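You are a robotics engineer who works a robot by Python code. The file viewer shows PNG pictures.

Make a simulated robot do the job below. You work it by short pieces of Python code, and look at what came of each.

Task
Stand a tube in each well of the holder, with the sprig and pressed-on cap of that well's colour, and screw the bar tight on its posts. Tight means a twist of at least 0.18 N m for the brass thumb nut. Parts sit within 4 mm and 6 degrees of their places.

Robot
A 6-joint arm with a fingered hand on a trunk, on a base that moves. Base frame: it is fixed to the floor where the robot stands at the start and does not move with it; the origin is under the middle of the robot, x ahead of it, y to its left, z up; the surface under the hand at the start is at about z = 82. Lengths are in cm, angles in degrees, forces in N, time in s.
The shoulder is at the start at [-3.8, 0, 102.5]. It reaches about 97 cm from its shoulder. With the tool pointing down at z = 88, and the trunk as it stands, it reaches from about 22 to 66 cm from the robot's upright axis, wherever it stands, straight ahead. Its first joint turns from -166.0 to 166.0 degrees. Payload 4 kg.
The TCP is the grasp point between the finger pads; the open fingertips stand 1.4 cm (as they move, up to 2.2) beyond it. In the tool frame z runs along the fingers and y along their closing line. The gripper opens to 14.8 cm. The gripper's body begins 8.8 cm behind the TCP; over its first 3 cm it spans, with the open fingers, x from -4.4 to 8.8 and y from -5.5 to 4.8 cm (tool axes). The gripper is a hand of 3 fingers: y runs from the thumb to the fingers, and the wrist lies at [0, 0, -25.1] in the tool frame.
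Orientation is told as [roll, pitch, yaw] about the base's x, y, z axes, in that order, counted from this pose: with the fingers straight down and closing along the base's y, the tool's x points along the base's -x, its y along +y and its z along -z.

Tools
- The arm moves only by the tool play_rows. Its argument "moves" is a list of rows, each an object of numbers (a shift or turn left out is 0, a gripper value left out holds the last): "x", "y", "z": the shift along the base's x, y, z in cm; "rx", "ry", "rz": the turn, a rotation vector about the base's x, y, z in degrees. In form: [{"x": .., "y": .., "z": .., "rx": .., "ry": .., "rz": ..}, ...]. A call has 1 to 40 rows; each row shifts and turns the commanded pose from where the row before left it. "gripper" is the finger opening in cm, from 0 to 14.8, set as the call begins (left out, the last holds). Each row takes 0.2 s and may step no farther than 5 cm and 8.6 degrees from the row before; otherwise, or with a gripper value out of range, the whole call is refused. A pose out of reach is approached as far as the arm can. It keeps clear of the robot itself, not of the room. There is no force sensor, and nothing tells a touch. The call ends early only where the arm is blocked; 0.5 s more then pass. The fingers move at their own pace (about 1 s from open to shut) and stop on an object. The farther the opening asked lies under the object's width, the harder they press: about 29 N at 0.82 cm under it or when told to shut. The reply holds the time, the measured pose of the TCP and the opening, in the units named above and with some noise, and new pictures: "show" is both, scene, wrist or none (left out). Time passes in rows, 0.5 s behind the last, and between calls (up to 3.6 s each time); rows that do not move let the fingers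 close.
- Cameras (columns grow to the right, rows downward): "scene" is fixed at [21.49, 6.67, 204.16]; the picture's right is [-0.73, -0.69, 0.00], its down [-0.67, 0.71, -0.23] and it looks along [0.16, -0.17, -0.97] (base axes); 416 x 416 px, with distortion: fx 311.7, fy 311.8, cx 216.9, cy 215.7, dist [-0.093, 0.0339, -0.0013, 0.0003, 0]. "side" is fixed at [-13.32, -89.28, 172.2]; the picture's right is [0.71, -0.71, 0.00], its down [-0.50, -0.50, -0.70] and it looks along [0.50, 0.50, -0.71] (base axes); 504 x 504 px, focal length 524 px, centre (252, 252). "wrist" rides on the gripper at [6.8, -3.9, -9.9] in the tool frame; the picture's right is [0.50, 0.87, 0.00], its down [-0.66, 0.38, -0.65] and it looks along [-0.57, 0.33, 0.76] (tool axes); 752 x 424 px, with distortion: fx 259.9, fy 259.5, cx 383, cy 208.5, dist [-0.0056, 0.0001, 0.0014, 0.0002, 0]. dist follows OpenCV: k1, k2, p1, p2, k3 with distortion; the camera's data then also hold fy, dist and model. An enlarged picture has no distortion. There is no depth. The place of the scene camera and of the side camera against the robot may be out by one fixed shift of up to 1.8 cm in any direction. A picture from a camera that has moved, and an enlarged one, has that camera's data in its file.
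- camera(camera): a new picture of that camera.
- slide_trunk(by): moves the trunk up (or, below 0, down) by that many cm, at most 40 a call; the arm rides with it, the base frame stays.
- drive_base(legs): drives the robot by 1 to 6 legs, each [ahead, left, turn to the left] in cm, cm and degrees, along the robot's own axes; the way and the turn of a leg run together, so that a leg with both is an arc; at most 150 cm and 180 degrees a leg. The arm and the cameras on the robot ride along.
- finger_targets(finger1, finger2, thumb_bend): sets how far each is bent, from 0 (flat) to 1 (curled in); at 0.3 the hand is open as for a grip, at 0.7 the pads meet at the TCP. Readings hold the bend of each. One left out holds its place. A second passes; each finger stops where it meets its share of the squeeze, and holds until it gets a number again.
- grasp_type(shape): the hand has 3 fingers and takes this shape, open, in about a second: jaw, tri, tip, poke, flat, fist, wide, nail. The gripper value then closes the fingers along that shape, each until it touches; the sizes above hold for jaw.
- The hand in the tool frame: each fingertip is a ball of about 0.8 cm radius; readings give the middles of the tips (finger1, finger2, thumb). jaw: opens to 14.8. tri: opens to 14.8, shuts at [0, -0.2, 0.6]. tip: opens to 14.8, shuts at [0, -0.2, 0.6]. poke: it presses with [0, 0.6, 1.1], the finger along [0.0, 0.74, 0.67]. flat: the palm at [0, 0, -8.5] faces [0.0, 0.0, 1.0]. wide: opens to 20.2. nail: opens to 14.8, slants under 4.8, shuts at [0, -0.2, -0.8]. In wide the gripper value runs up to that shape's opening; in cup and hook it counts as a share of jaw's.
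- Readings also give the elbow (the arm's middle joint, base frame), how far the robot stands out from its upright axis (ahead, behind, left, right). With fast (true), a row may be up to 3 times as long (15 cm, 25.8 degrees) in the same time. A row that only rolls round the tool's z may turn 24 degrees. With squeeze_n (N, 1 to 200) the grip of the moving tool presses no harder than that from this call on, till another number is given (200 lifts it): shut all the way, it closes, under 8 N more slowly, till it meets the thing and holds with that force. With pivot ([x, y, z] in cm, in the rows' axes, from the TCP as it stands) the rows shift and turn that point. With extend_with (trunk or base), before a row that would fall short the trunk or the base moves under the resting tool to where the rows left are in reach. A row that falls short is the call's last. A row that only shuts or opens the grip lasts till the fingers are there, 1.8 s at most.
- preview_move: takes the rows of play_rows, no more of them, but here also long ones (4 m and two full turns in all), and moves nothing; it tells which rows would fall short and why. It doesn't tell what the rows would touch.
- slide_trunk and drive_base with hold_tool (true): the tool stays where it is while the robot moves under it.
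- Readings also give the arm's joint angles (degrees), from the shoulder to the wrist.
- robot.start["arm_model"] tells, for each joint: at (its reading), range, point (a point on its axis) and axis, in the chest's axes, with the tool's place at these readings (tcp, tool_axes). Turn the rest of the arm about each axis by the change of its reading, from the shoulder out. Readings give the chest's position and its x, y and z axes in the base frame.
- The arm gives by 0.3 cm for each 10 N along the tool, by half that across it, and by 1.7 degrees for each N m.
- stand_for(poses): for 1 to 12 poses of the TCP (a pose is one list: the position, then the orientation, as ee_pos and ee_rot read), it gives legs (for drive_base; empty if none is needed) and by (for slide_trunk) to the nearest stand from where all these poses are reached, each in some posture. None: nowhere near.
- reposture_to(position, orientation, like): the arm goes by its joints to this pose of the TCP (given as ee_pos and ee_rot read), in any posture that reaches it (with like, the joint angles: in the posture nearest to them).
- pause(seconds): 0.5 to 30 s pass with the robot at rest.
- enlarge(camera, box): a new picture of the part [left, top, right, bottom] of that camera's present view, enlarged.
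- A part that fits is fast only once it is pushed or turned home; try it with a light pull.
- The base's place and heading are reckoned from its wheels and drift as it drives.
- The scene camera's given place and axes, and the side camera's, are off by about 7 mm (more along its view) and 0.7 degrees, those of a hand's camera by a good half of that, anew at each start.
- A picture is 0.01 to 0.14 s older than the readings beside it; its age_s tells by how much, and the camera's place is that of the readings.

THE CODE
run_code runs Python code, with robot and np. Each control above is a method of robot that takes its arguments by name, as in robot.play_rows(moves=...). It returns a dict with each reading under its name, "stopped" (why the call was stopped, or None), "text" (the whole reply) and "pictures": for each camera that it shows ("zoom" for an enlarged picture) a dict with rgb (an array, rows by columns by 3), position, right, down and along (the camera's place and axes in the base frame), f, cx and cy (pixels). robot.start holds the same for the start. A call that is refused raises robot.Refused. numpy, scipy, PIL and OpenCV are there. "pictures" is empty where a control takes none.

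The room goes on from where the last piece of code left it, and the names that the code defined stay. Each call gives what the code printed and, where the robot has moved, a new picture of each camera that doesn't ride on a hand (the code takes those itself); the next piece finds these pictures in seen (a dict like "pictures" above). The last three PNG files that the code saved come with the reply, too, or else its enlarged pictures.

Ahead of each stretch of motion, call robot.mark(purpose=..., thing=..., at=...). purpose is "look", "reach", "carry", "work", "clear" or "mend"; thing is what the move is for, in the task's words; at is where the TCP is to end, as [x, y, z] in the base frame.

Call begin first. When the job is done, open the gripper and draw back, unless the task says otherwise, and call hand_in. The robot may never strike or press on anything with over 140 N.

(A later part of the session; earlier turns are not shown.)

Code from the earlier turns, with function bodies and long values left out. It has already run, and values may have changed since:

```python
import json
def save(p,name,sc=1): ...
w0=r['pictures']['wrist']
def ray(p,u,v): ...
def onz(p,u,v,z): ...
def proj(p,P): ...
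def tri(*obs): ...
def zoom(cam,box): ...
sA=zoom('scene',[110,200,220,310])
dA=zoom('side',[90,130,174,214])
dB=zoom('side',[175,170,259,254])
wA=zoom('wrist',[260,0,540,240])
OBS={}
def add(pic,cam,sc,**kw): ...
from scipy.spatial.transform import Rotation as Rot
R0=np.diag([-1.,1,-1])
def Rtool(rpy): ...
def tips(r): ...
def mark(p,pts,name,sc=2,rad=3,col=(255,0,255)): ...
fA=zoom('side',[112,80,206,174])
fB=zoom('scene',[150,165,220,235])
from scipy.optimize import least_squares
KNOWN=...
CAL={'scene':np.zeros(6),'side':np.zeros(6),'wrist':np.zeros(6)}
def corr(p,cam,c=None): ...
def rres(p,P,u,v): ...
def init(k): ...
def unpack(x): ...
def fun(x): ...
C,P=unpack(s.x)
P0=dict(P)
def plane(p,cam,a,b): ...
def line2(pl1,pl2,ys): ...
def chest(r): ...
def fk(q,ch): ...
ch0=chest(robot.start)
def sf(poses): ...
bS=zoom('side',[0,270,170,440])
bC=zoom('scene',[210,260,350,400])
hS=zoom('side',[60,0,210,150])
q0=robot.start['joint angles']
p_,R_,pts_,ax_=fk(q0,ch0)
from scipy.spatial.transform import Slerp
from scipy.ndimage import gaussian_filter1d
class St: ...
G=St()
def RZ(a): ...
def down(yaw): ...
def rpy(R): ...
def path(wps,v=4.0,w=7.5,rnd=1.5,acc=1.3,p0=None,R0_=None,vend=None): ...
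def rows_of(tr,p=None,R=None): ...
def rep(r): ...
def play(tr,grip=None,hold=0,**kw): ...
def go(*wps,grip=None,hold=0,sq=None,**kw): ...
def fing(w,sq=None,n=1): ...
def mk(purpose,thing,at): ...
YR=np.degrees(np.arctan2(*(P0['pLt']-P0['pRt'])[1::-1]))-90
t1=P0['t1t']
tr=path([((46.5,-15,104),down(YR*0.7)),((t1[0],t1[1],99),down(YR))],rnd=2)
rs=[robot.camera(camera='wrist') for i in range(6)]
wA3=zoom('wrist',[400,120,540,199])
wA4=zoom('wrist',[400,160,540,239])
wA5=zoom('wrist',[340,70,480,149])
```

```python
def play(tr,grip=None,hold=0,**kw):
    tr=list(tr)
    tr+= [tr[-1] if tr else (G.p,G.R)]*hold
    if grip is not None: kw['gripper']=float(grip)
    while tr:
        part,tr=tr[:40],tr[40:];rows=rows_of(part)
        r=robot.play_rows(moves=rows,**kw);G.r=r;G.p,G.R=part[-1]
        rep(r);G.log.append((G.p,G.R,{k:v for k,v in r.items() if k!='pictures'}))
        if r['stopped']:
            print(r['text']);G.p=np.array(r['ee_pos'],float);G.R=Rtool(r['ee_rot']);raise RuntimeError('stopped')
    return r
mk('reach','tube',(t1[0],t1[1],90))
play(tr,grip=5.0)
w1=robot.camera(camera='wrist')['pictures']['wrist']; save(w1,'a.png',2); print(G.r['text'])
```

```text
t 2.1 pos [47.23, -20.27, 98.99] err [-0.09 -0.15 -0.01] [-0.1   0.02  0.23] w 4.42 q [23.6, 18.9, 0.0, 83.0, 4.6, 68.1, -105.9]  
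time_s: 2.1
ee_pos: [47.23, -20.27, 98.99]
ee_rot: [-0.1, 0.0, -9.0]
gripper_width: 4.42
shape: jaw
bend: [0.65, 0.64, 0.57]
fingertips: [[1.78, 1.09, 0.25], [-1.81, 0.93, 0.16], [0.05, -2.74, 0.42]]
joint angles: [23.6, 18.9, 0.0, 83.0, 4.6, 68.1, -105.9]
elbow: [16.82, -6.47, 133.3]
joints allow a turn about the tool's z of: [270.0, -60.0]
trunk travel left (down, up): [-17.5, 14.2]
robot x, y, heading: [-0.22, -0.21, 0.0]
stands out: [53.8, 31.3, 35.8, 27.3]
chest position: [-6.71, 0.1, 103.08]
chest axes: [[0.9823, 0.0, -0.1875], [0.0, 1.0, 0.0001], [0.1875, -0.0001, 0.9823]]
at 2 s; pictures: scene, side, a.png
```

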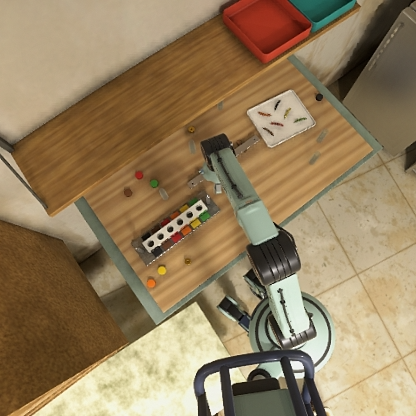

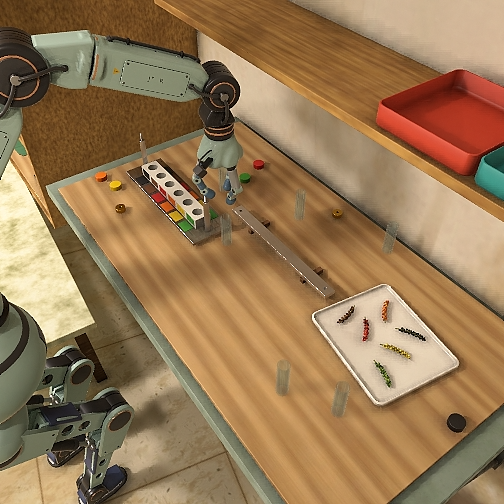

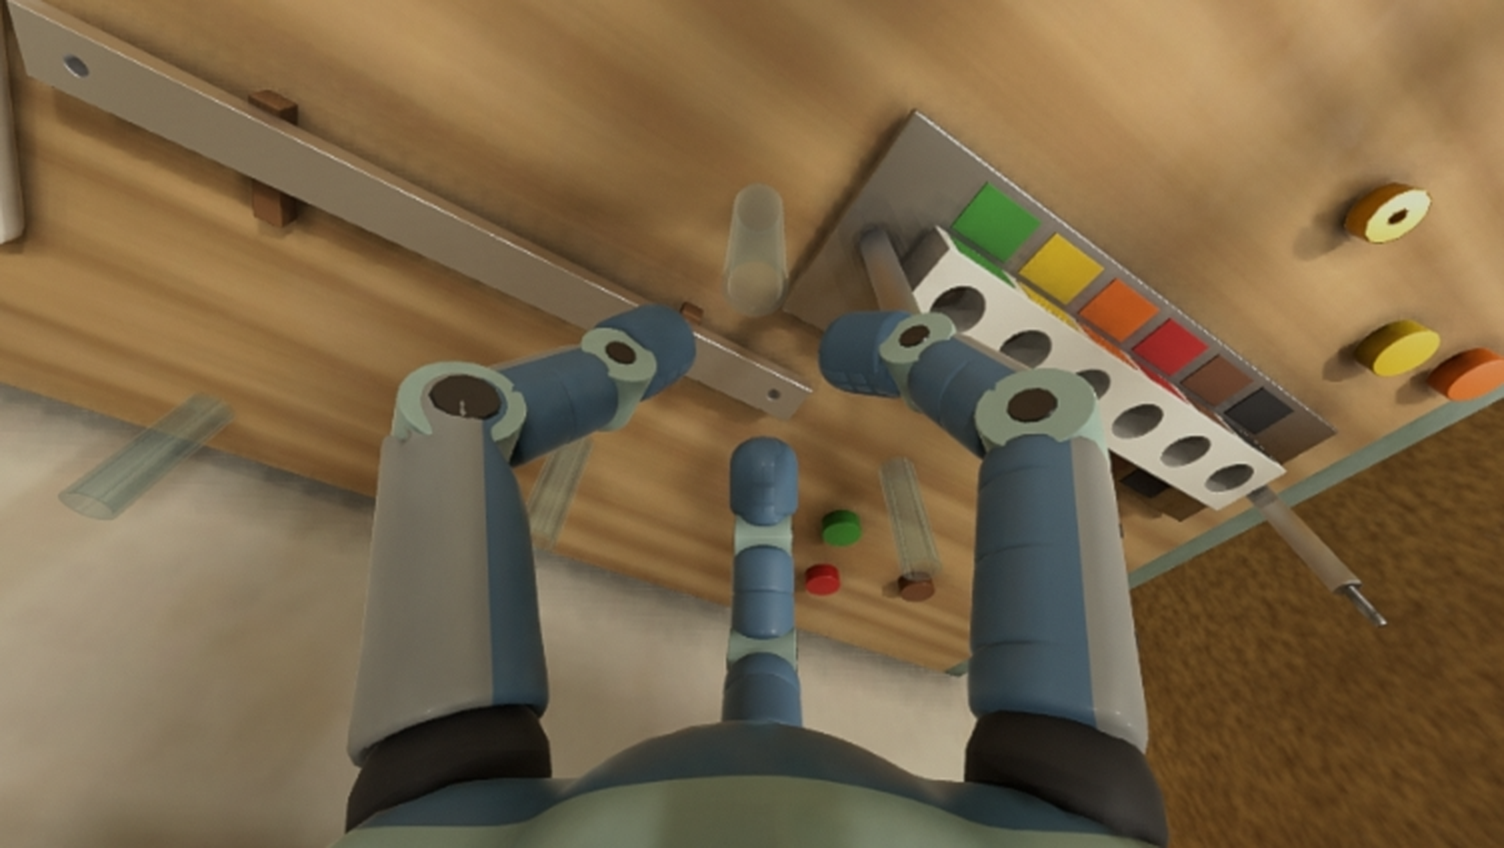

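```python
print(robot.preview_move(moves=[{'z':0}])['text'])
print(fk(G.r['joint angles'],chest(G.r))[0],G.p)
def camtool(p,r):
    R=Rtool(r['ee_rot']);return R.T@(np.array(p['position'])-r['ee_pos']),R.T@np.array([p['right'],p['down'],p['along']]).T
np.set_printoptions(precision=3,suppress=True)
print(camtool(w0,robot.start),camtool(w1,G.r))
w1a=zoom('wrist',[300,50,560,196]);save(w1a,'a.png',2)
w1b=zoom('wrist',[500,150,752,330]);save(w1b,'b.png',2)
s1=zoom('side',[175,140,275,240]);mark(corr(s1,'side'),tips(G.r),'c.png')
```

```text
every row is in reach
fingertips at the last pose, as now bent (base frame): [[45.2, -18.3, 98.5], [50.0, -19.0, 98.5], [46.9, -23.0, 98.4]]
[ 47.36 -20.09  99.04] [ 47.32 -20.12  99.  ]
(array([ 6.807, -3.96 , -9.848]), array([[ 0.499, -0.654, -0.569],
       [ 0.867,  0.377,  0.327],
       [ 0.001, -0.656,  0.755]])) (array([ 6.839, -3.885, -9.873]), array([[ 0.498, -0.654, -0.569],
       [ 0.867,  0.377,  0.325],
       [ 0.002, -0.656,  0.755]]))
at 2 s; pictures: scene, side, a.png, b.png, c.png
```

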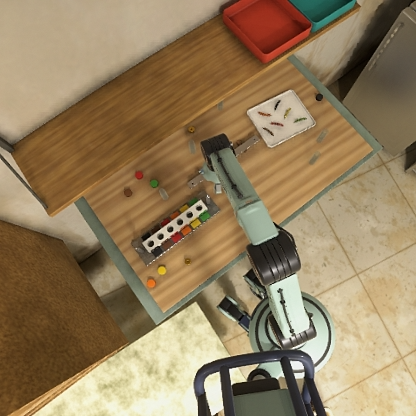

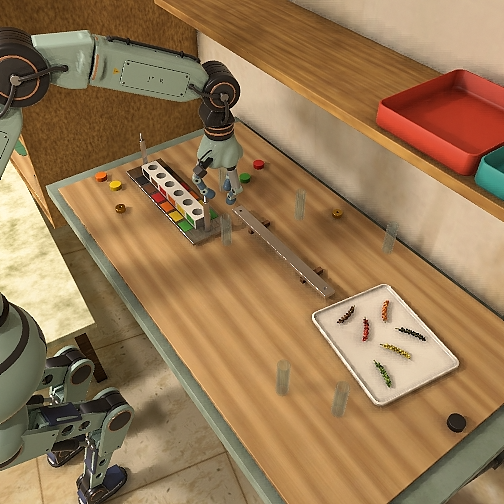

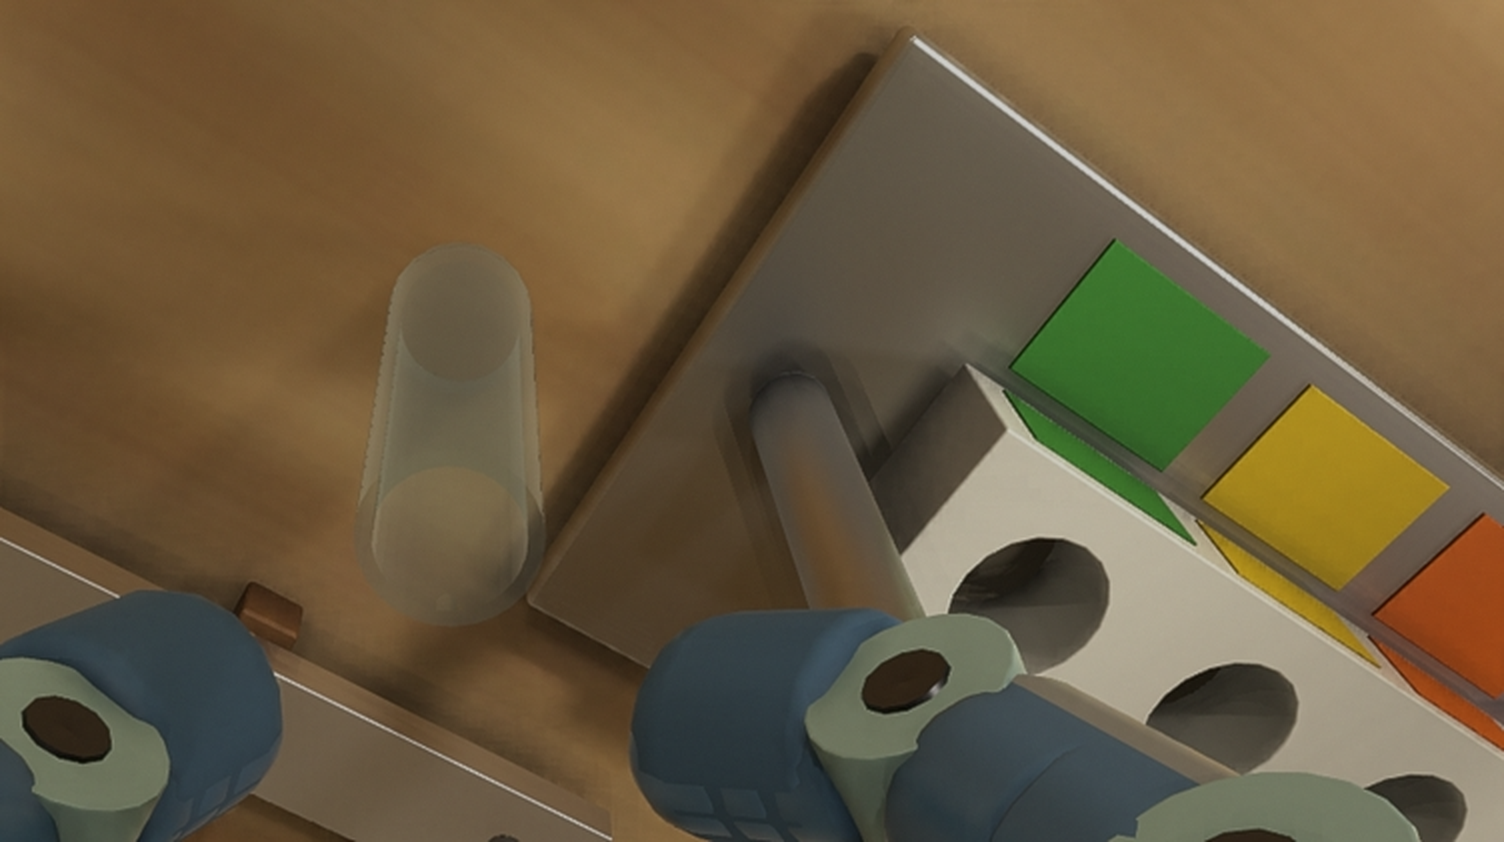

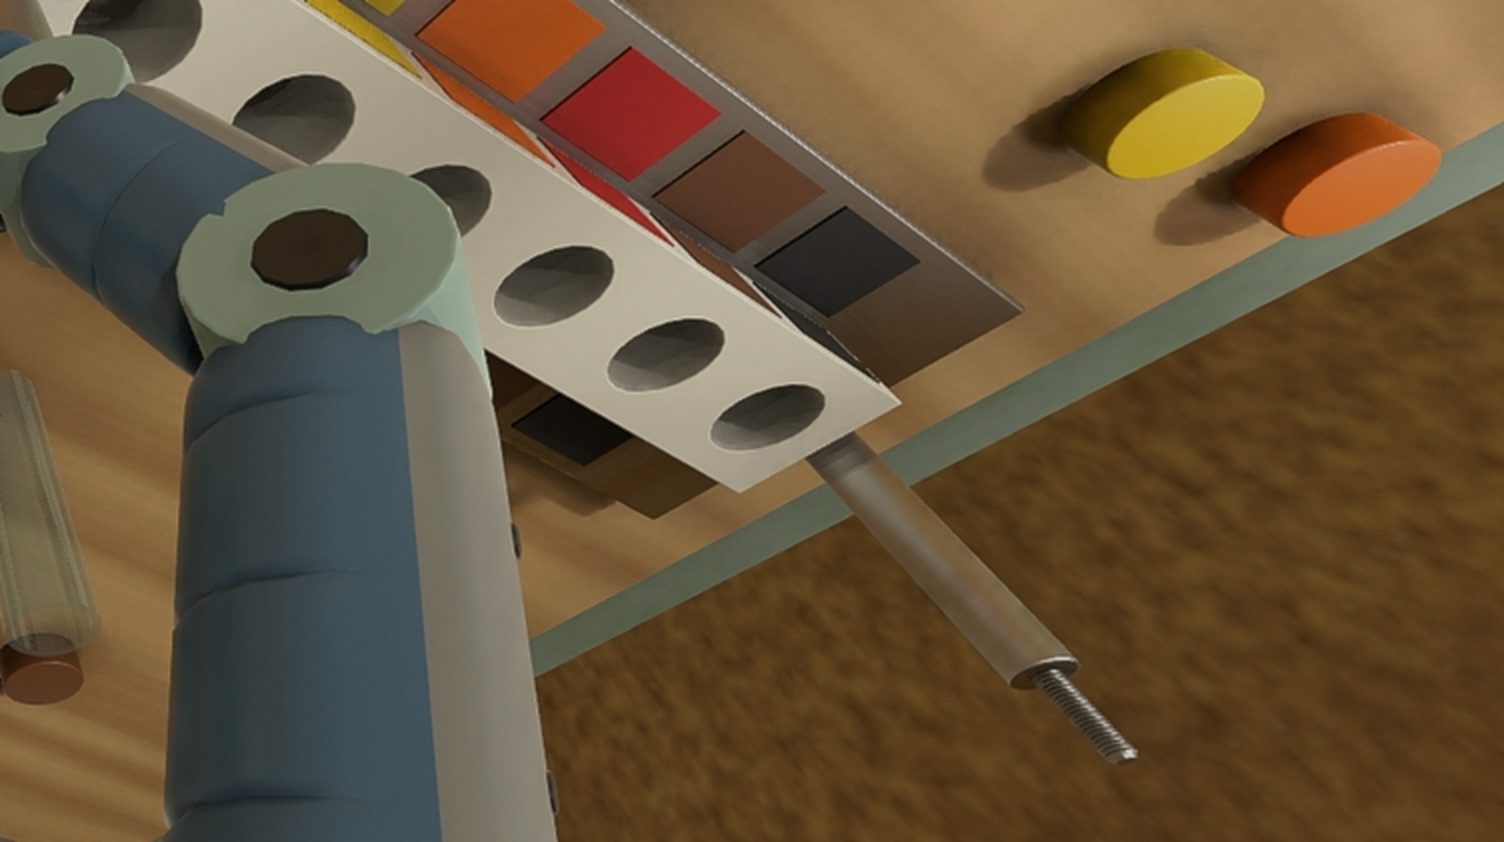

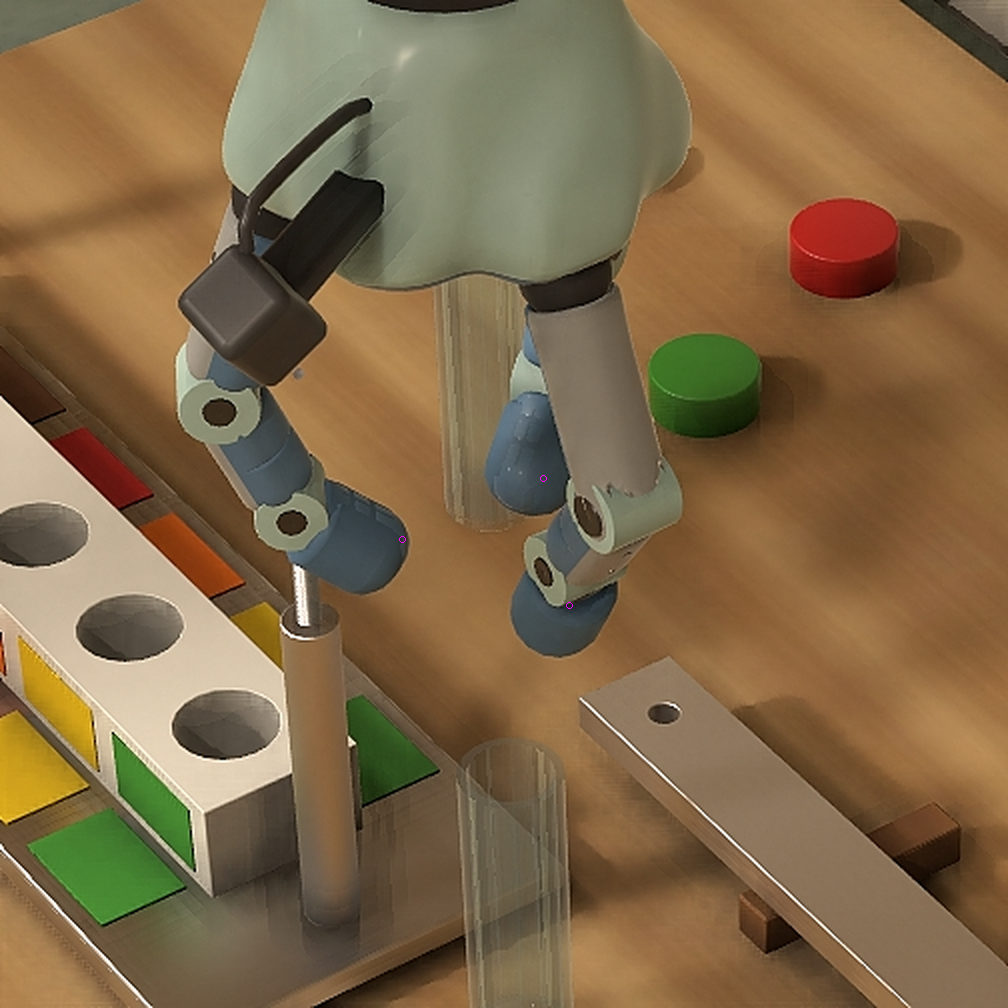

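```python
for p,R in((w0,down(0)),(w1,G.R)): print(R.T@np.array([p['right'],p['down'],p['along']]).T, p['position'])
def patch(pic,cam,sc,c,pts):
    add(pic,cam,sc,**{f'q{c}{i}':p for i,p in enumerate(pts) if p is not None})
patch(w1a,'wrist',2,'G',[(1115,240),(1270,355),(1162,471),(1012,368)]);patch(w1a,'wrist',2,'Y',[(1311,386),(1449,488),(1340,591),(1204,498)])
add(w1a,'wrist',2,b3=(913,38),k3=(1009,431),t1t=(451,544),t1b=(459,318),wG=(1029,606))
add(w1b,'wrist',2,wR=(554,286),wB=(666,355),wK=(767,417),k1=(901,403),k2=(740,492),b1=(1023,310),b2=(654,518),pLs=(1044,673),pLt=(1126,757),cY=(1185,127),cO=(1360,187))
patch(w1b,'wrist',2,'K',[(846,206),(919,261),(832,317),(756,269)]);patch(w1b,'wrist',2,'B',[(745,131),(826,190),(735,253),(654,195)]);patch(w1b,'wrist',2,'R',[(633,48),(721,115),(630,182),(542,121)])
patch(wA,'wrist',2,'G',[(555,76),(641,157),(600,217),(515,140)]);patch(wA,'wrist',2,'Y',[(666,180),(742,252),(704,308),(626,238)])
patch(wA3,'wrist',1,'K',[(382,110),(459,182),(394,238),(318,168)]);patch(wA3,'wrist',1,'B',[(275,8),(359,88),(297,148),(209,72)]);patch(wA5,'wrist',1,'R',[(473,161),(567,249),(501,318),(408,234)])
add(wA3,'wrist',1,k1=(423,306),k2=(307,397),b1=(564,254),wR=(81,121),wB=(201,219),wK=(310,308));add(wA4,'wrist',1,pLs=(469,314),pLt=(492,372),b2=(291,249));add(wA5,'wrist',1,wY=(118,157),wO=(267,277))
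patch(dB,'side',2,'G',[(122,741),(34,649),(134,602),(221,697)]);patch(dA,'side',2,'K',[(617,661),(545,585),(638,547),(711,626)]);patch(dA,'side',2,'B',[(714,765),(641,686),(733,646),(808,727)]);patch(dA,'side',2,'R',[(815,871),(737,790),(831,749),(910,832)])
patch(sA,'scene',2,'K',[(407,387),(353,428),(323,388),(378,348)]);patch(sA,'scene',2,'R',[(550,281),(497,320),(468,281),(521,242)])
add(dB,'side',2,b3=(219,885))
add(w1,'wrist',2,h2=(76,66),h1=(774,394),cG=(841,533),cR=(822,585),nA=(1397,216),t4t=(88,503),t4b=(208,409),t2b=(897,468))
OBS['k1']=[o for o in OBS['k1'] if o[1]!='scene']
names=list(OBS)
x0=np.concatenate([C['scene'],C['side'],C['wrist']]+[P0[k] if k in P0 else init(k) for k in names])
KNOWN=[(a,b,Q,u,v,0.25) for a,b,Q,u,v,_ in KNOWN]
s=least_squares(fun,x0,loss='soft_l1');C,P=unpack(s.x);print(s.cost,len(s.fun));print(C)
np.set_printoptions(precision=2,suppress=True)
for k in names: print(k,P[k],np.array([np.linalg.norm(rres(corr(a,b,C[b]),P[k],u,v)) for a,b,u,v in OBS[k]]))
for a,b,Q,u,v,_ in KNOWN: print(rres(corr(a,b,C[b]),Q,u,v))
```

```text
[[ 0.499 -0.655 -0.567]
 [ 0.867  0.377  0.327]
 [ 0.    -0.654  0.756]] [ 38.12  -8.43 120.03]
[[ 0.502 -0.652 -0.568]
 [ 0.865  0.381  0.326]
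 [ 0.003 -0.655  0.756]] [ 39.87 -23.02 108.87]
66.43903683623714 469
{'scene': array([-0.375,  0.149,  0.107, -0.48 ,  0.092,  0.083]), 'side': array([ 0.614,  0.935,  0.719,  0.487, -0.221, -0.006]), 'wrist': array([ 0.227, -0.432, -0.938,  0.122,  0.111, -0.531])}
wK [50.85 12.46 87.02] [0.04 0.01 0.01 0.03 0.02]
wB [50.11  7.92 87.02] [0.01 0.02 0.   0.02 0.02]
wR [49.38  3.36 87.02] [0.05 0.05 0.02 0.02 0.02]
wO [48.67 -1.18 87.02] [0.02 0.02 0.03 0.03]
pLt [51.52 16.86 95.38] [0.17 0.02 0.04 0.03 0.09]
cY [41.02 16.84 84.26] [0.01 0.05 0.02]
cO [40.57 23.09 84.25] [0.01 0.04 0.06]
nA [36.23  7.59 84.48] [0.03 0.08 0.01 0.07]
b1 [46.53 19.62 84.19] [0.06 0.02 0.05 0.03 0.02]
b2 [57.22 17.86 84.21] [0.1  0.02 0.02 0.07]
k2 [53.4  14.55 87.02] [0.02 0.03 0.02 0.03 0.03]
k1 [49.12 15.26 87.02] [0.01 0.01 0.02 0.02]
pLs [51.53 16.86 93.28] [0.02 0.05 0.02 0.02]
wY [47.93 -5.71 87.03] [0.02 0.02 0.02]
wG [ 47.17 -10.25  87.02] [0.01 0.   0.01]
pRt [ 46.5  -14.68  95.38] [0.05 0.06]
pRs [ 46.5  -14.68  93.27] [0.05 0.03]
h1 [ 56.51 -15.96  85.21] [0.01 0.01 0.  ]
e1 [ 55.5  -13.98  85.2 ] [0.07 0.05]
e2 [ 58.11 -14.45  85.19] [0.05 0.07]
k3 [ 44.7  -12.31  87.02] [0.   0.01 0.01]
cG [68.15 -5.51 84.25] [0.03 0.05 0.07 0.07]
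t1t [ 47.41 -20.42  91.56] [0.05 0.14 0.23 0.02 0.06]
t1b [ 47.41 -20.42  83.28] [0.05 0.08 0.01 0.06 0.05]
cR [75.39 -3.73 84.26] [0.08 0.1  0.06 0.1 ]
cB [73.24  4.55 84.25] [0.18 0.03 0.05]
t2t [61.02 -4.58 91.56] [0.05 0.07]
t2b [61.02 -4.58 83.28] [0.12 0.16 0.07]
nB [ 73.93 -33.13  84.48] [0.02 0.04 0.09]
t3t [ 66.75 -26.65  91.56] [0.08 0.04]
t3b [ 66.75 -26.65  83.29] [0.1  0.06]
t4b [ 72.41 -49.48  83.29] [0.03 0.04 0.27]
t4t [ 72.41 -49.48  91.56] [0.06 0.01]
h2 [ 51.26 -47.57  85.22] [0.05 0.04 0.04]
t5t [ 27.33 -57.13  91.56] [0.04 0.05]
t5b [ 27.33 -57.14  83.29] [0.08 0.03]
t6t [ 31.28 -67.2   91.56] [0.04 0.04]
t6b [ 31.28 -67.2   83.29] [0.06 0.02]
cK [ 44.2  -83.57  84.25] [0.02 0.02]
qG0 [ 42.14 -11.2   84.25] [0.02 0.01 0.01]
qG1 [42.7  -7.69 84.24] [0.03 0.02 0.02]
qG2 [45.04 -8.1  84.32] [0.02 0.01 0.02]
qG3 [ 44.44 -11.6   84.28] [0.04 0.02 0.02]
qY0 [42.88 -6.64 84.21] [0.01 0.01]
qY1 [43.43 -3.16 84.34] [0.01 0.01]
qY2 [45.81 -3.34 84.13] [0. 0.]
qY3 [45.19 -6.99 84.23] [0.02 0.01]
b3 [ 40.89 -15.7   84.1 ] [0.01 0.01]
qK0 [45.77 11.54 84.22] [0.02 0.04 0.03 0.06]
qK1 [46.3  14.97 84.31] [0.04 0.05 0.01 0.07]
qK2 [48.71 14.67 84.3 ] [0.06 0.03 0.04 0.16]
qK3 [48.17 11.21 84.21] [0.05 0.04 0.07 0.1 ]
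qB0 [45.04  6.97 84.26] [0.01 0.01 0.01]
qB1 [45.63 10.49 84.23] [0.03 0.01 0.02]
qB2 [47.97 10.22 84.23] [0.02 0.03 0.03]
qB3 [47.36  6.59 84.24] [0.02 0.03 0.02]
qR0 [44.31  2.45 84.26] [0.01 0.04 0.03 0.15]
qR1 [44.85  5.92 84.29] [0.07 0.02 0.02 0.08]
qR2 [47.25  5.56 84.32] [0.02 0.05 0.07 0.1 ]
qR3 [46.71  2.11 84.2 ] [0.03 0.03 0.04 0.07]
[ 0.24 -0.07]
[-0.1  -0.03]
[0.13 0.12]
[-0.03  0.3 ]
[-0.    0.01]
at 2 s; pictures: none, as the robot has not moved
```

```python
CAL.update(C);P0=dict(P)
for sp,wp in((fA,w0),(s1,w1)):
    print(proj(corr(sp,'side'),wp['position'])*2,proj(corr(sp,'side'),corr(wp,'wrist')['position'])*2)
w1c=zoom('wrist',[190,130,570,344]);
def tipsprev():
    t=robot.preview_move(moves=[{'z':0}])['text'];return np.array(json.loads(t.split('(base frame): ')[1].split('\n')[0]))
Tp=tipsprev()
def ring(c,r,n=40,R=np.eye(3)):
    a=np.linspace(0,2*np.pi,n,endpoint=False);return np.array(c)+r*np.c_[np.cos(a),np.sin(a),0*a]@R.T
def sph(p,c,r):
    d=np.array(c)-p['position'];d/=np.linalg.norm(d);a=np.cross(d,[0,0,1]);a/=np.linalg.norm(a);return ring(c,r,40,np.array([a,np.cross(d,a),d]).T)
Tt=np.array([47.25,-20.24,99.0])+np.array([[2.38,1.375,.45],[-2.38,1.375,.45],[0,-2.75,.45]])@G.R.T
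print(Tp,Tt)
q=corr(w1c,'wrist');mark(q,np.vstack([sph(q,t,0.8) for t in Tt]),'a.png',rad=1)
q=w1c;mark(q,np.vstack([sph(q,t,0.8) for t in Tt]),'b.png',rad=1)
q=corr(s1,'side');mark(q,np.vstack([sph(q,t,0.8) for t in Tt]),'c.png',rad=1)
```

```text
[335.68 213.36] [299.57 215.22]
[284.63 344.07] [250.11 349.86]
[[ 45.2 -18.3  98.5]
 [ 50.  -19.   98.5]
 [ 46.9 -23.   98.4]] [[ 45.12 -18.5   98.55]
 [ 49.82 -19.26  98.55]
 [ 46.81 -22.95  98.55]]
at 2 s; pictures: scene, side, a.png, b.png, c.png
```

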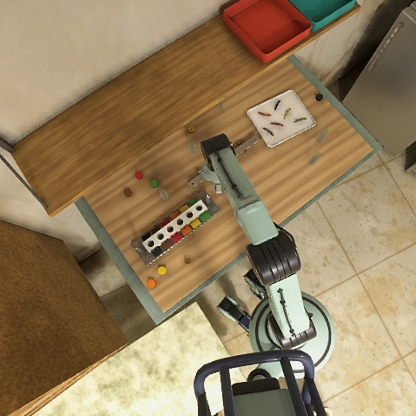

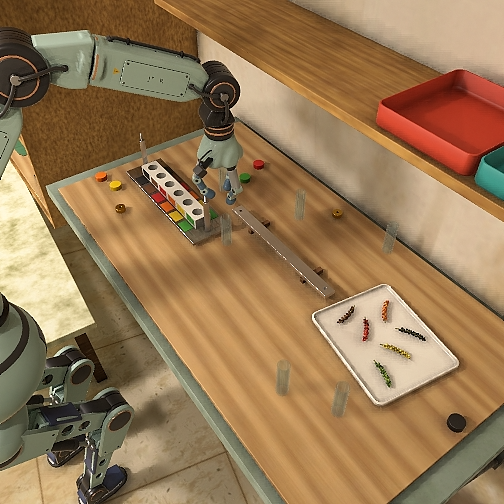

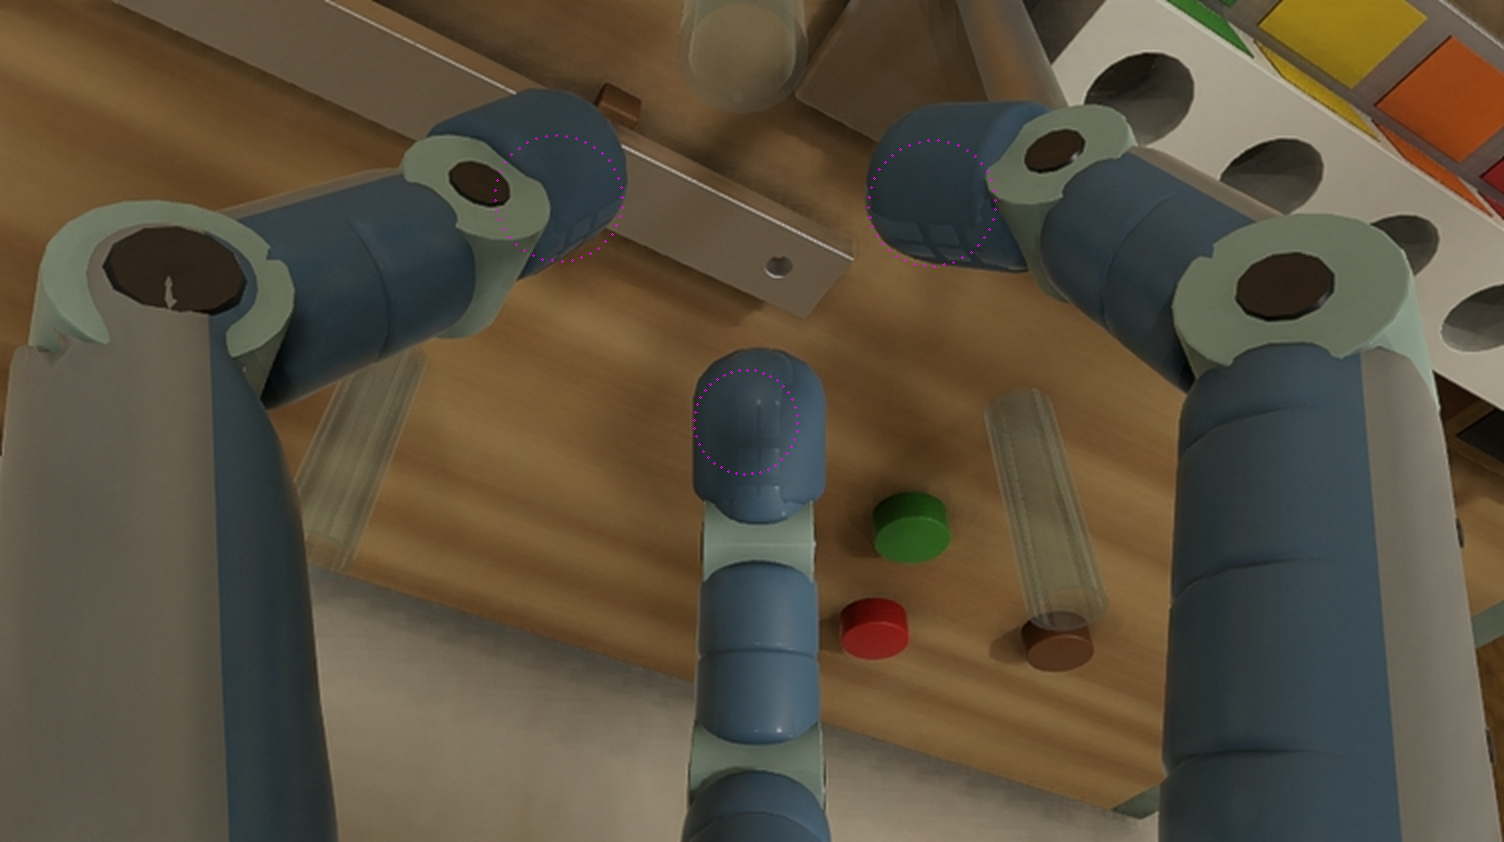

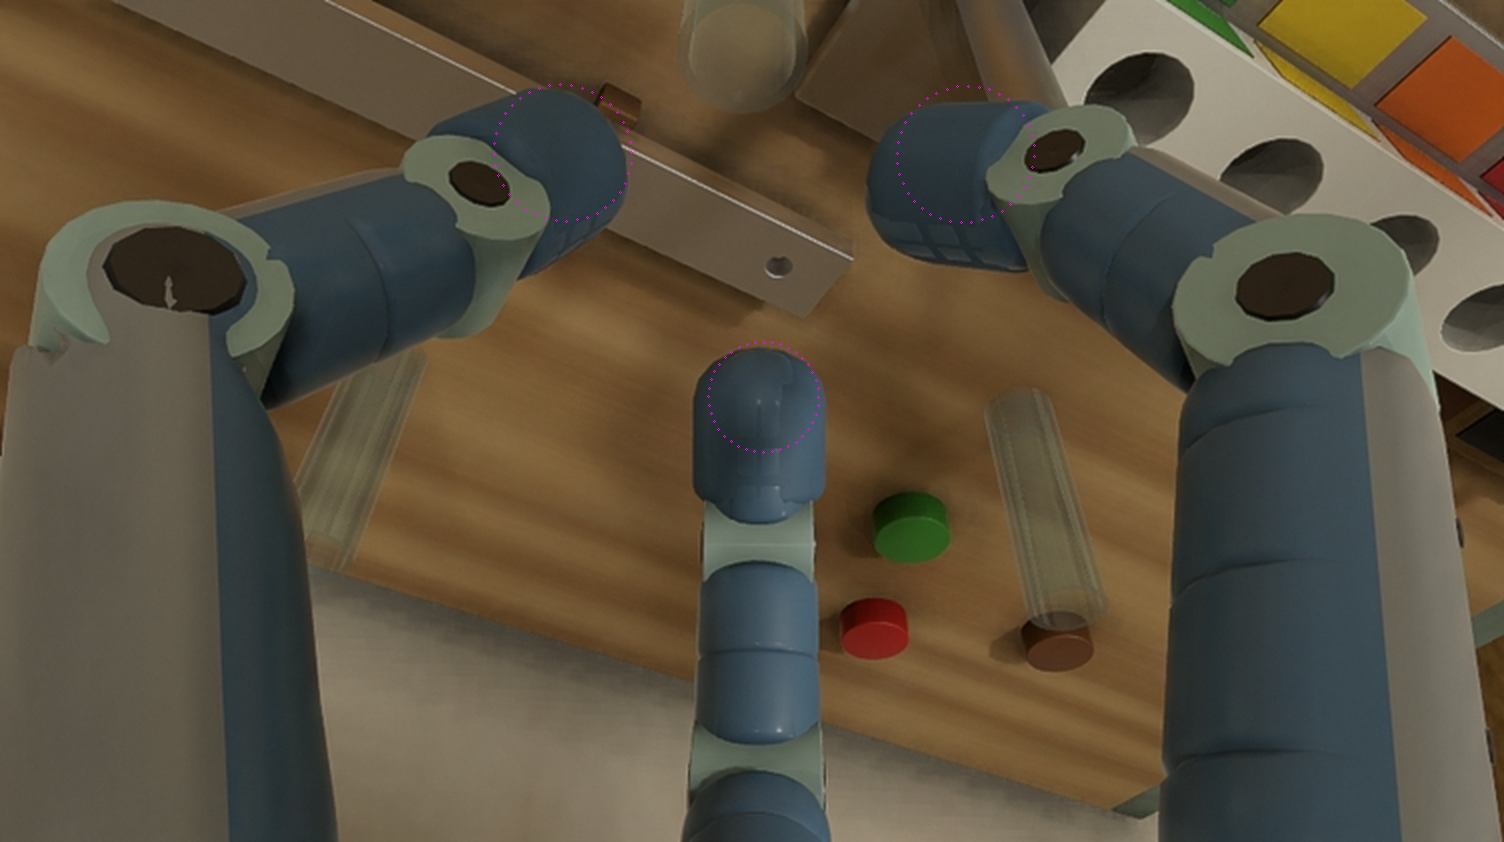

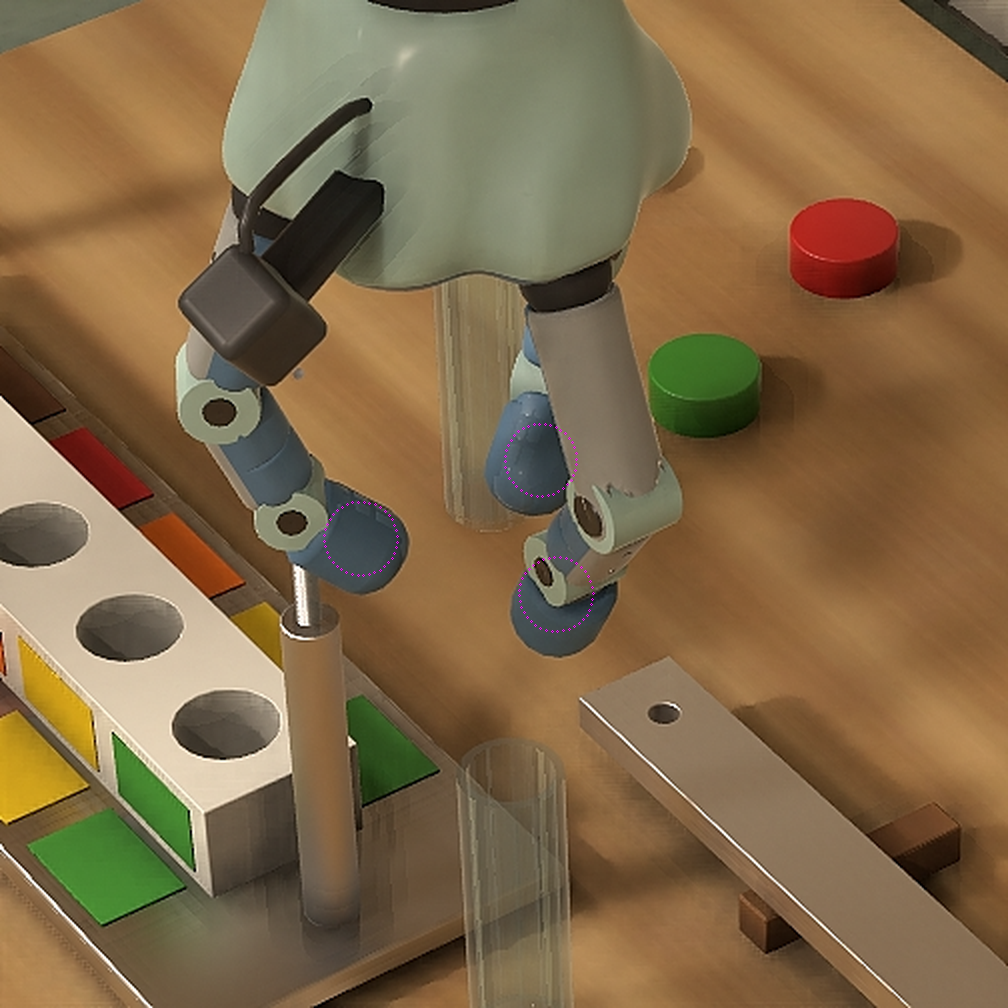

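```python
r=robot.pause(seconds=0.5);print(r['text']);G.r=r
w1d=zoom('wrist',[190,130,570,344]);print(w1d['position'],w1c['position'])
Tt=tips(r)
q=w1d;mark(q,np.vstack([sph(q,t,0.8) for t in Tt]),'b.png',rad=1)
```

```text
time_s: 2.8
ee_pos: [47.18, -20.12, 98.87]
ee_rot: [-0.1, 0.0, -9.0]
gripper_width: 4.95
shape: jaw
bend: [0.57, 0.57, 0.57]
fingertips: [[2.83, 1.52, 0.58], [-2.83, 1.54, 0.59], [0.0, -3.29, 0.52]]
joint angles: [23.5, 18.8, 0.0, 83.2, 4.5, 68.0, -105.8]
elbow: [16.64, -6.27, 133.32]
trunk travel left (down, up): [-17.5, 14.2]
robot x, y, heading: [-0.22, -0.21, 0.0]
stands out: [54.1, 31.3, 35.8, 27.4]
chest position: [-6.72, 0.11, 103.08]
chest axes: [[0.9823, 0.0, -0.1875], [0.0, 1.0, 0.0], [0.1875, 0.0, 0.9823]]
[ 39.87 -23.01 108.87] [ 39.87 -23.02 108.87]
at 3 s; pictures: scene, side, b.png
```

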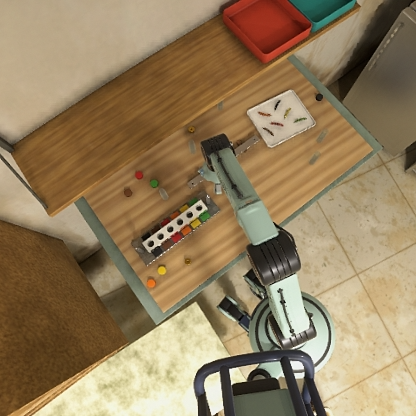

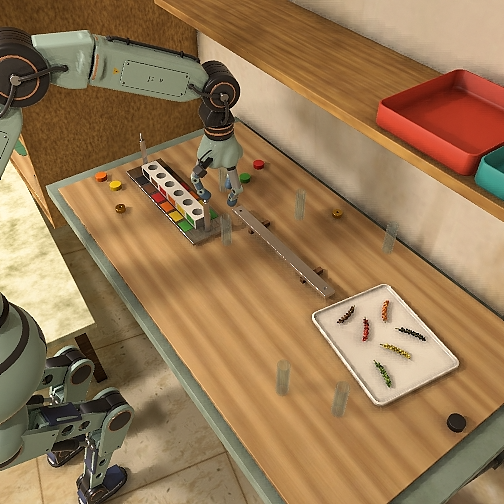

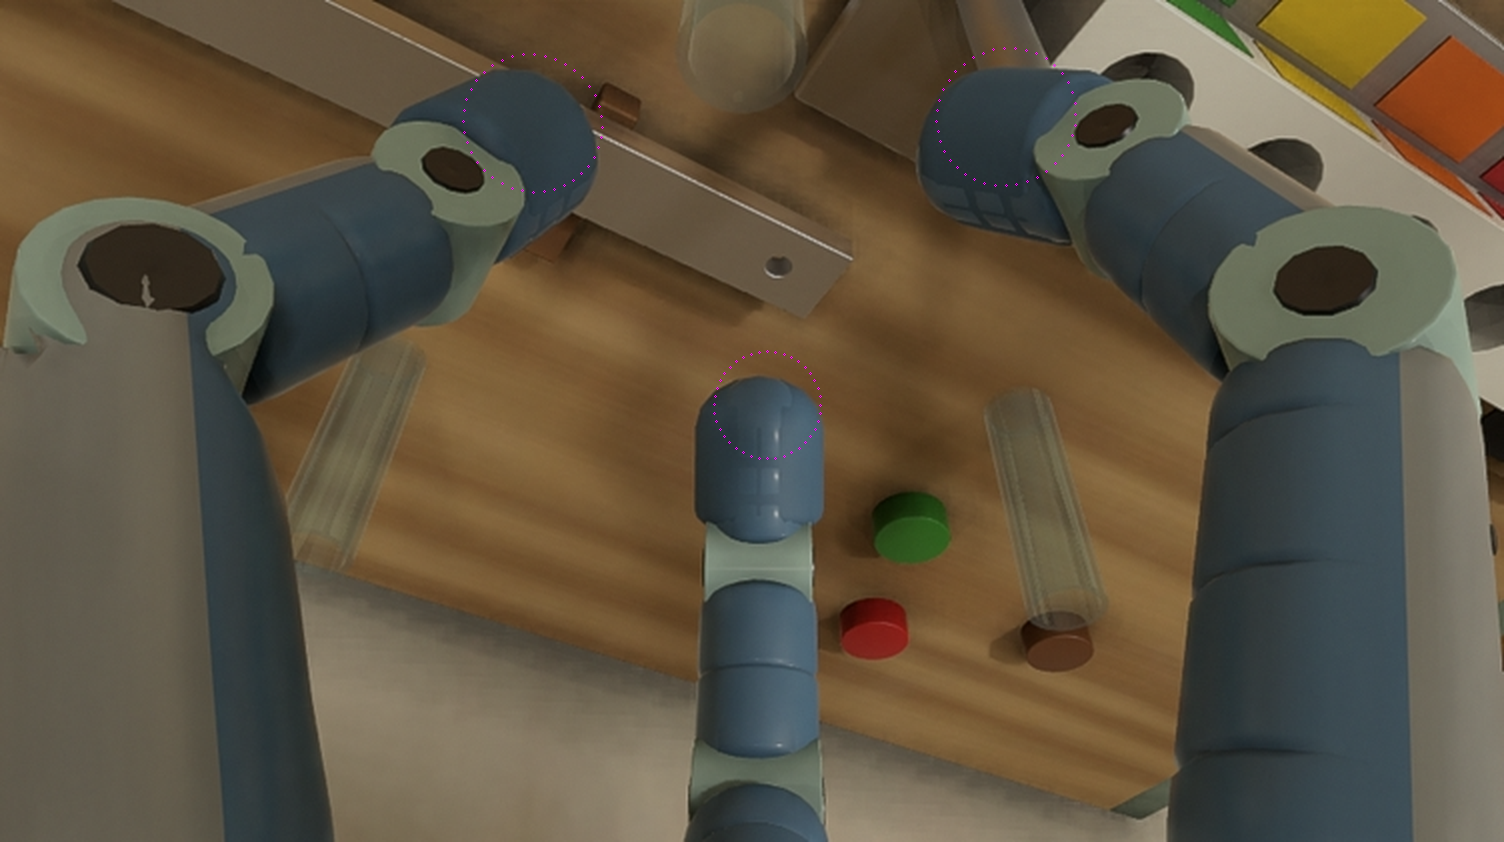

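```python
ta=np.radians(40.9);Mct=np.array([[.5,.8660,0],[-np.cos(ta)*.866,np.cos(ta)*.5,-np.sin(ta)],[-np.sin(ta)*.866,np.sin(ta)*.5,np.cos(ta)]]).T
pct=np.array([6.80,-3.925,-9.87])
def toolpose(p):
    M=np.array([p['right'],p['down'],p['along']],float).T;U,_,Vt=np.linalg.svd(M@Mct.T);R=U@Vt
    return np.array(p['position'])-R@pct,R
for p in (w0,w1d): a,B=toolpose(p);print(a,rpy(B))
def wt(p,T): a,B=toolpose(p);return a+np.array(T)@B.T
Tt=wt(w1d,[[2.83,1.55,.57],[-2.83,1.55,.57],[0,-3.28,.55]]);T0=wt(w0,[[7.12,4.11,.58],[-7.12,4.11,.58],[0,-8.2,.6]])
s2=zoom('side',[175,140,275,240]);q=corr(s2,'side');mark(q,np.vstack([sph(q,t,0.8) for t in Tt]),'c.png',rad=1)
KNOWN=[(fA,'side',T0[0],147/2,556/2,0.12),(fA,'side',T0[2],826/2,657/2,0.12),(fB,'scene',T0[1],141/2,433/2,0.15),(fB,'scene',T0[2],662/2,280/2,0.15),(fB,'scene',T0[0],533/2,797/2,0.15),
 (w1d,'wrist',Tt[0],990/2,146/2,.05),(w1d,'wrist',Tt[1],760/2,431/2,.05),(w1d,'wrist',Tt[2],522/2,143/2,.05),(w0,'wrist',T0[1],763/2,569/2,.06),(w0,'wrist',T0[0],1110/2,240/2,.1),(w0,'wrist',T0[2],414/2,238/2,.1)]
x0=s.x.copy();s=least_squares(fun,x0,loss='soft_l1',f_scale=2);C,P=unpack(s.x);print(s.cost,len(s.fun));print(C)
for k in names:
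    if k[0]!='q': print(k,P[k],np.array([np.linalg.norm(rres(corr(a,b,C[b]),P[k],u,v)) for a,b,u,v in OBS[k]]))
for a,b,Q,u,v,_ in KNOWN: print(rres(corr(a,b,C[b]),Q,u,v))
CAL.update(C);P0=dict(P)
q=corr(s2,'side');mark(q,np.vstack([sph(q,t,0.8) for t in Tt]),'c.png',rad=1)
```

```text
[ 44.92  -4.52 110.16] [-0.01  0.02 -0.07]
[ 47.22 -20.24  99.  ] [-0.15 -0.12 -9.12]
104.45883800257685 481
{'scene': array([-0.19,  0.52,  0.18, -0.19, -0.16,  0.11]), 'side': array([ 0.74,  0.72,  0.59,  0.4 , -0.1 , -0.05]), 'wrist': array([ 0.05, -0.2 , -0.48,  0.19,  0.07, -0.59])}
wK [51.36 12.54 86.69] [0.03 0.01 0.01 0.03 0.02]
wB [50.62  7.99 86.7 ] [0.   0.01 0.   0.01 0.02]
wR [49.89  3.42 86.7 ] [0.04 0.05 0.01 0.01 0.02]
wO [49.18 -1.13 86.7 ] [0.01 0.02 0.03 0.02]
pLt [52.01 16.93 95.11] [0.22 0.03 0.04 0.01 0.09]
cY [41.5  16.94 83.9 ] [0.02 0.05 0.01]
cO [41.04 23.2  83.89] [0.01 0.04 0.05]
nA [36.69  7.66 84.16] [0.03 0.07 0.02 0.08]
b1 [47.03 19.73 83.83] [0.06 0.02 0.05 0.03 0.02]
b2 [57.77 17.96 83.85] [0.1  0.02 0.03 0.07]
k2 [53.91 14.64 86.7 ] [0.01 0.04 0.02 0.03 0.03]
k1 [49.62 15.34 86.69] [0.02 0.02 0.03 0.02]
pLs [52.02 16.94 93.  ] [0.02 0.05 0.04 0.03]
wY [48.45 -5.67 86.7 ] [0.03 0.02 0.02]
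wG [ 47.68 -10.22  86.7 ] [0.02 0.01 0.01]
pRt [ 47.01 -14.65  95.11] [0.04 0.05]
pRs [ 47.01 -14.65  92.99] [0.04 0.02]
h1 [ 57.06 -15.96  84.89] [0.01 0.01 0.  ]
e1 [ 56.05 -13.97  84.88] [0.07 0.05]
e2 [ 58.66 -14.44  84.88] [0.06 0.07]
k3 [ 45.21 -12.29  86.7 ] [0.01 0.01 0.01]
cG [68.78 -5.47 83.89] [0.04 0.06 0.05 0.06]
t1t [ 47.92 -20.42  91.27] [0.04 0.16 0.25 0.05 0.08]
t1b [ 47.92 -20.42  82.96] [0.05 0.07 0.02 0.05 0.07]
cR [76.05 -3.68 83.89] [0.1  0.06 0.06 0.09]
cB [73.88  4.63 83.89] [0.2  0.06 0.06]
t2t [61.58 -4.55 91.27] [0.06 0.06]
t2b [61.57 -4.55 82.96] [0.13 0.17 0.07]
nB [ 74.58 -33.21  84.17] [0.04 0.05 0.1 ]
t3t [ 67.36 -26.69  91.27] [0.11 0.06]
t3b [ 67.36 -26.7   82.97] [0.12 0.06]
t4b [ 73.11 -49.62  82.98] [0.03 0.05 0.26]
t4t [ 73.11 -49.62  91.27] [0.08 0.02]
h2 [ 51.82 -47.68  84.91] [0.06 0.04 0.07]
t5t [ 27.77 -57.23  91.27] [0.07 0.04]
t5b [ 27.77 -57.23  82.97] [0.08 0.01]
t6t [ 31.75 -67.34  91.27] [0.08 0.04]
t6b [ 31.75 -67.34  82.97] [0.04 0.02]
cK [ 44.77 -83.84  83.88] [0.03 0.02]
b3 [ 41.37 -15.69  83.78] [0.02 0.02]
[-0.06 -0.05]
[-0.37 -0.03]
[0.44 0.18]
[0.25 0.35]
[0.24 0.12]
[-0.05  0.1 ]
[-0.1  -0.07]
[0.06 0.12]
[-0.03  0.04]
[-0.08  0.  ]
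[ 0.19 -0.12]
at 3 s; pictures: c.png
```

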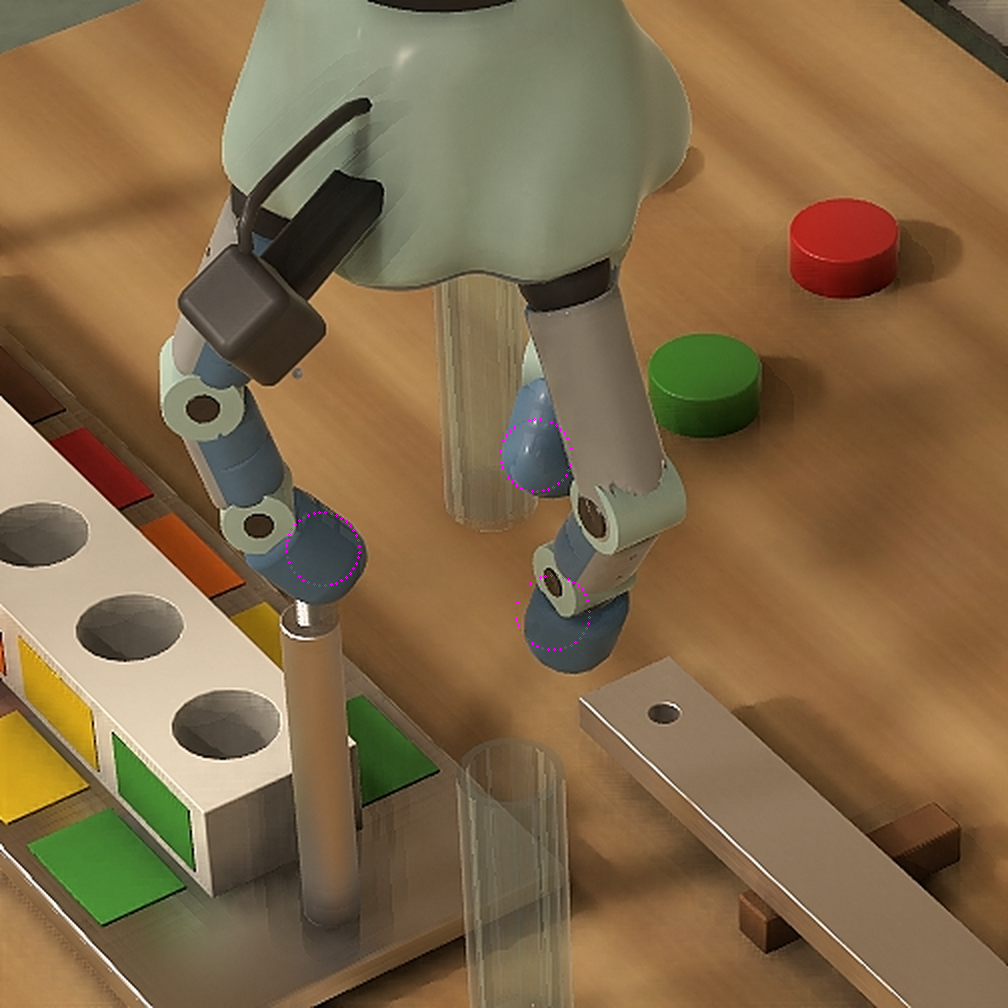

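```python
go(((47.7,-20.35,93.5),down(22)),v=3)
w2=robot.camera(camera='wrist')['pictures']['wrist']; mark(corr(w2,'wrist'),[P0[k] for k in names],'a.png',rad=2)
print(toolpose(w2)[0],rpy(toolpose(w2)[1]),G.r['fingertips'])
w2a=zoom('wrist',[300,30,600,199]);save(w2a,'b.png',2)
```

```text
t 4.4 pos [47.69, -20.34, 93.38] err [-0.01  0.01 -0.12] [0.02 0.22 0.1 ] w 4.95 q [23.1, 22.7, 0.0, 86.4, 4.7, 61.3, -137.1]  
[ 47.53 -20.26  93.43] [ 0.06  0.4  22.21] [[2.82, 1.59, 0.57], [-2.9, 1.57, 0.59], [0.0, -3.29, 0.52]]
at 4 s; pictures: scene, side, a.png, b.png
```

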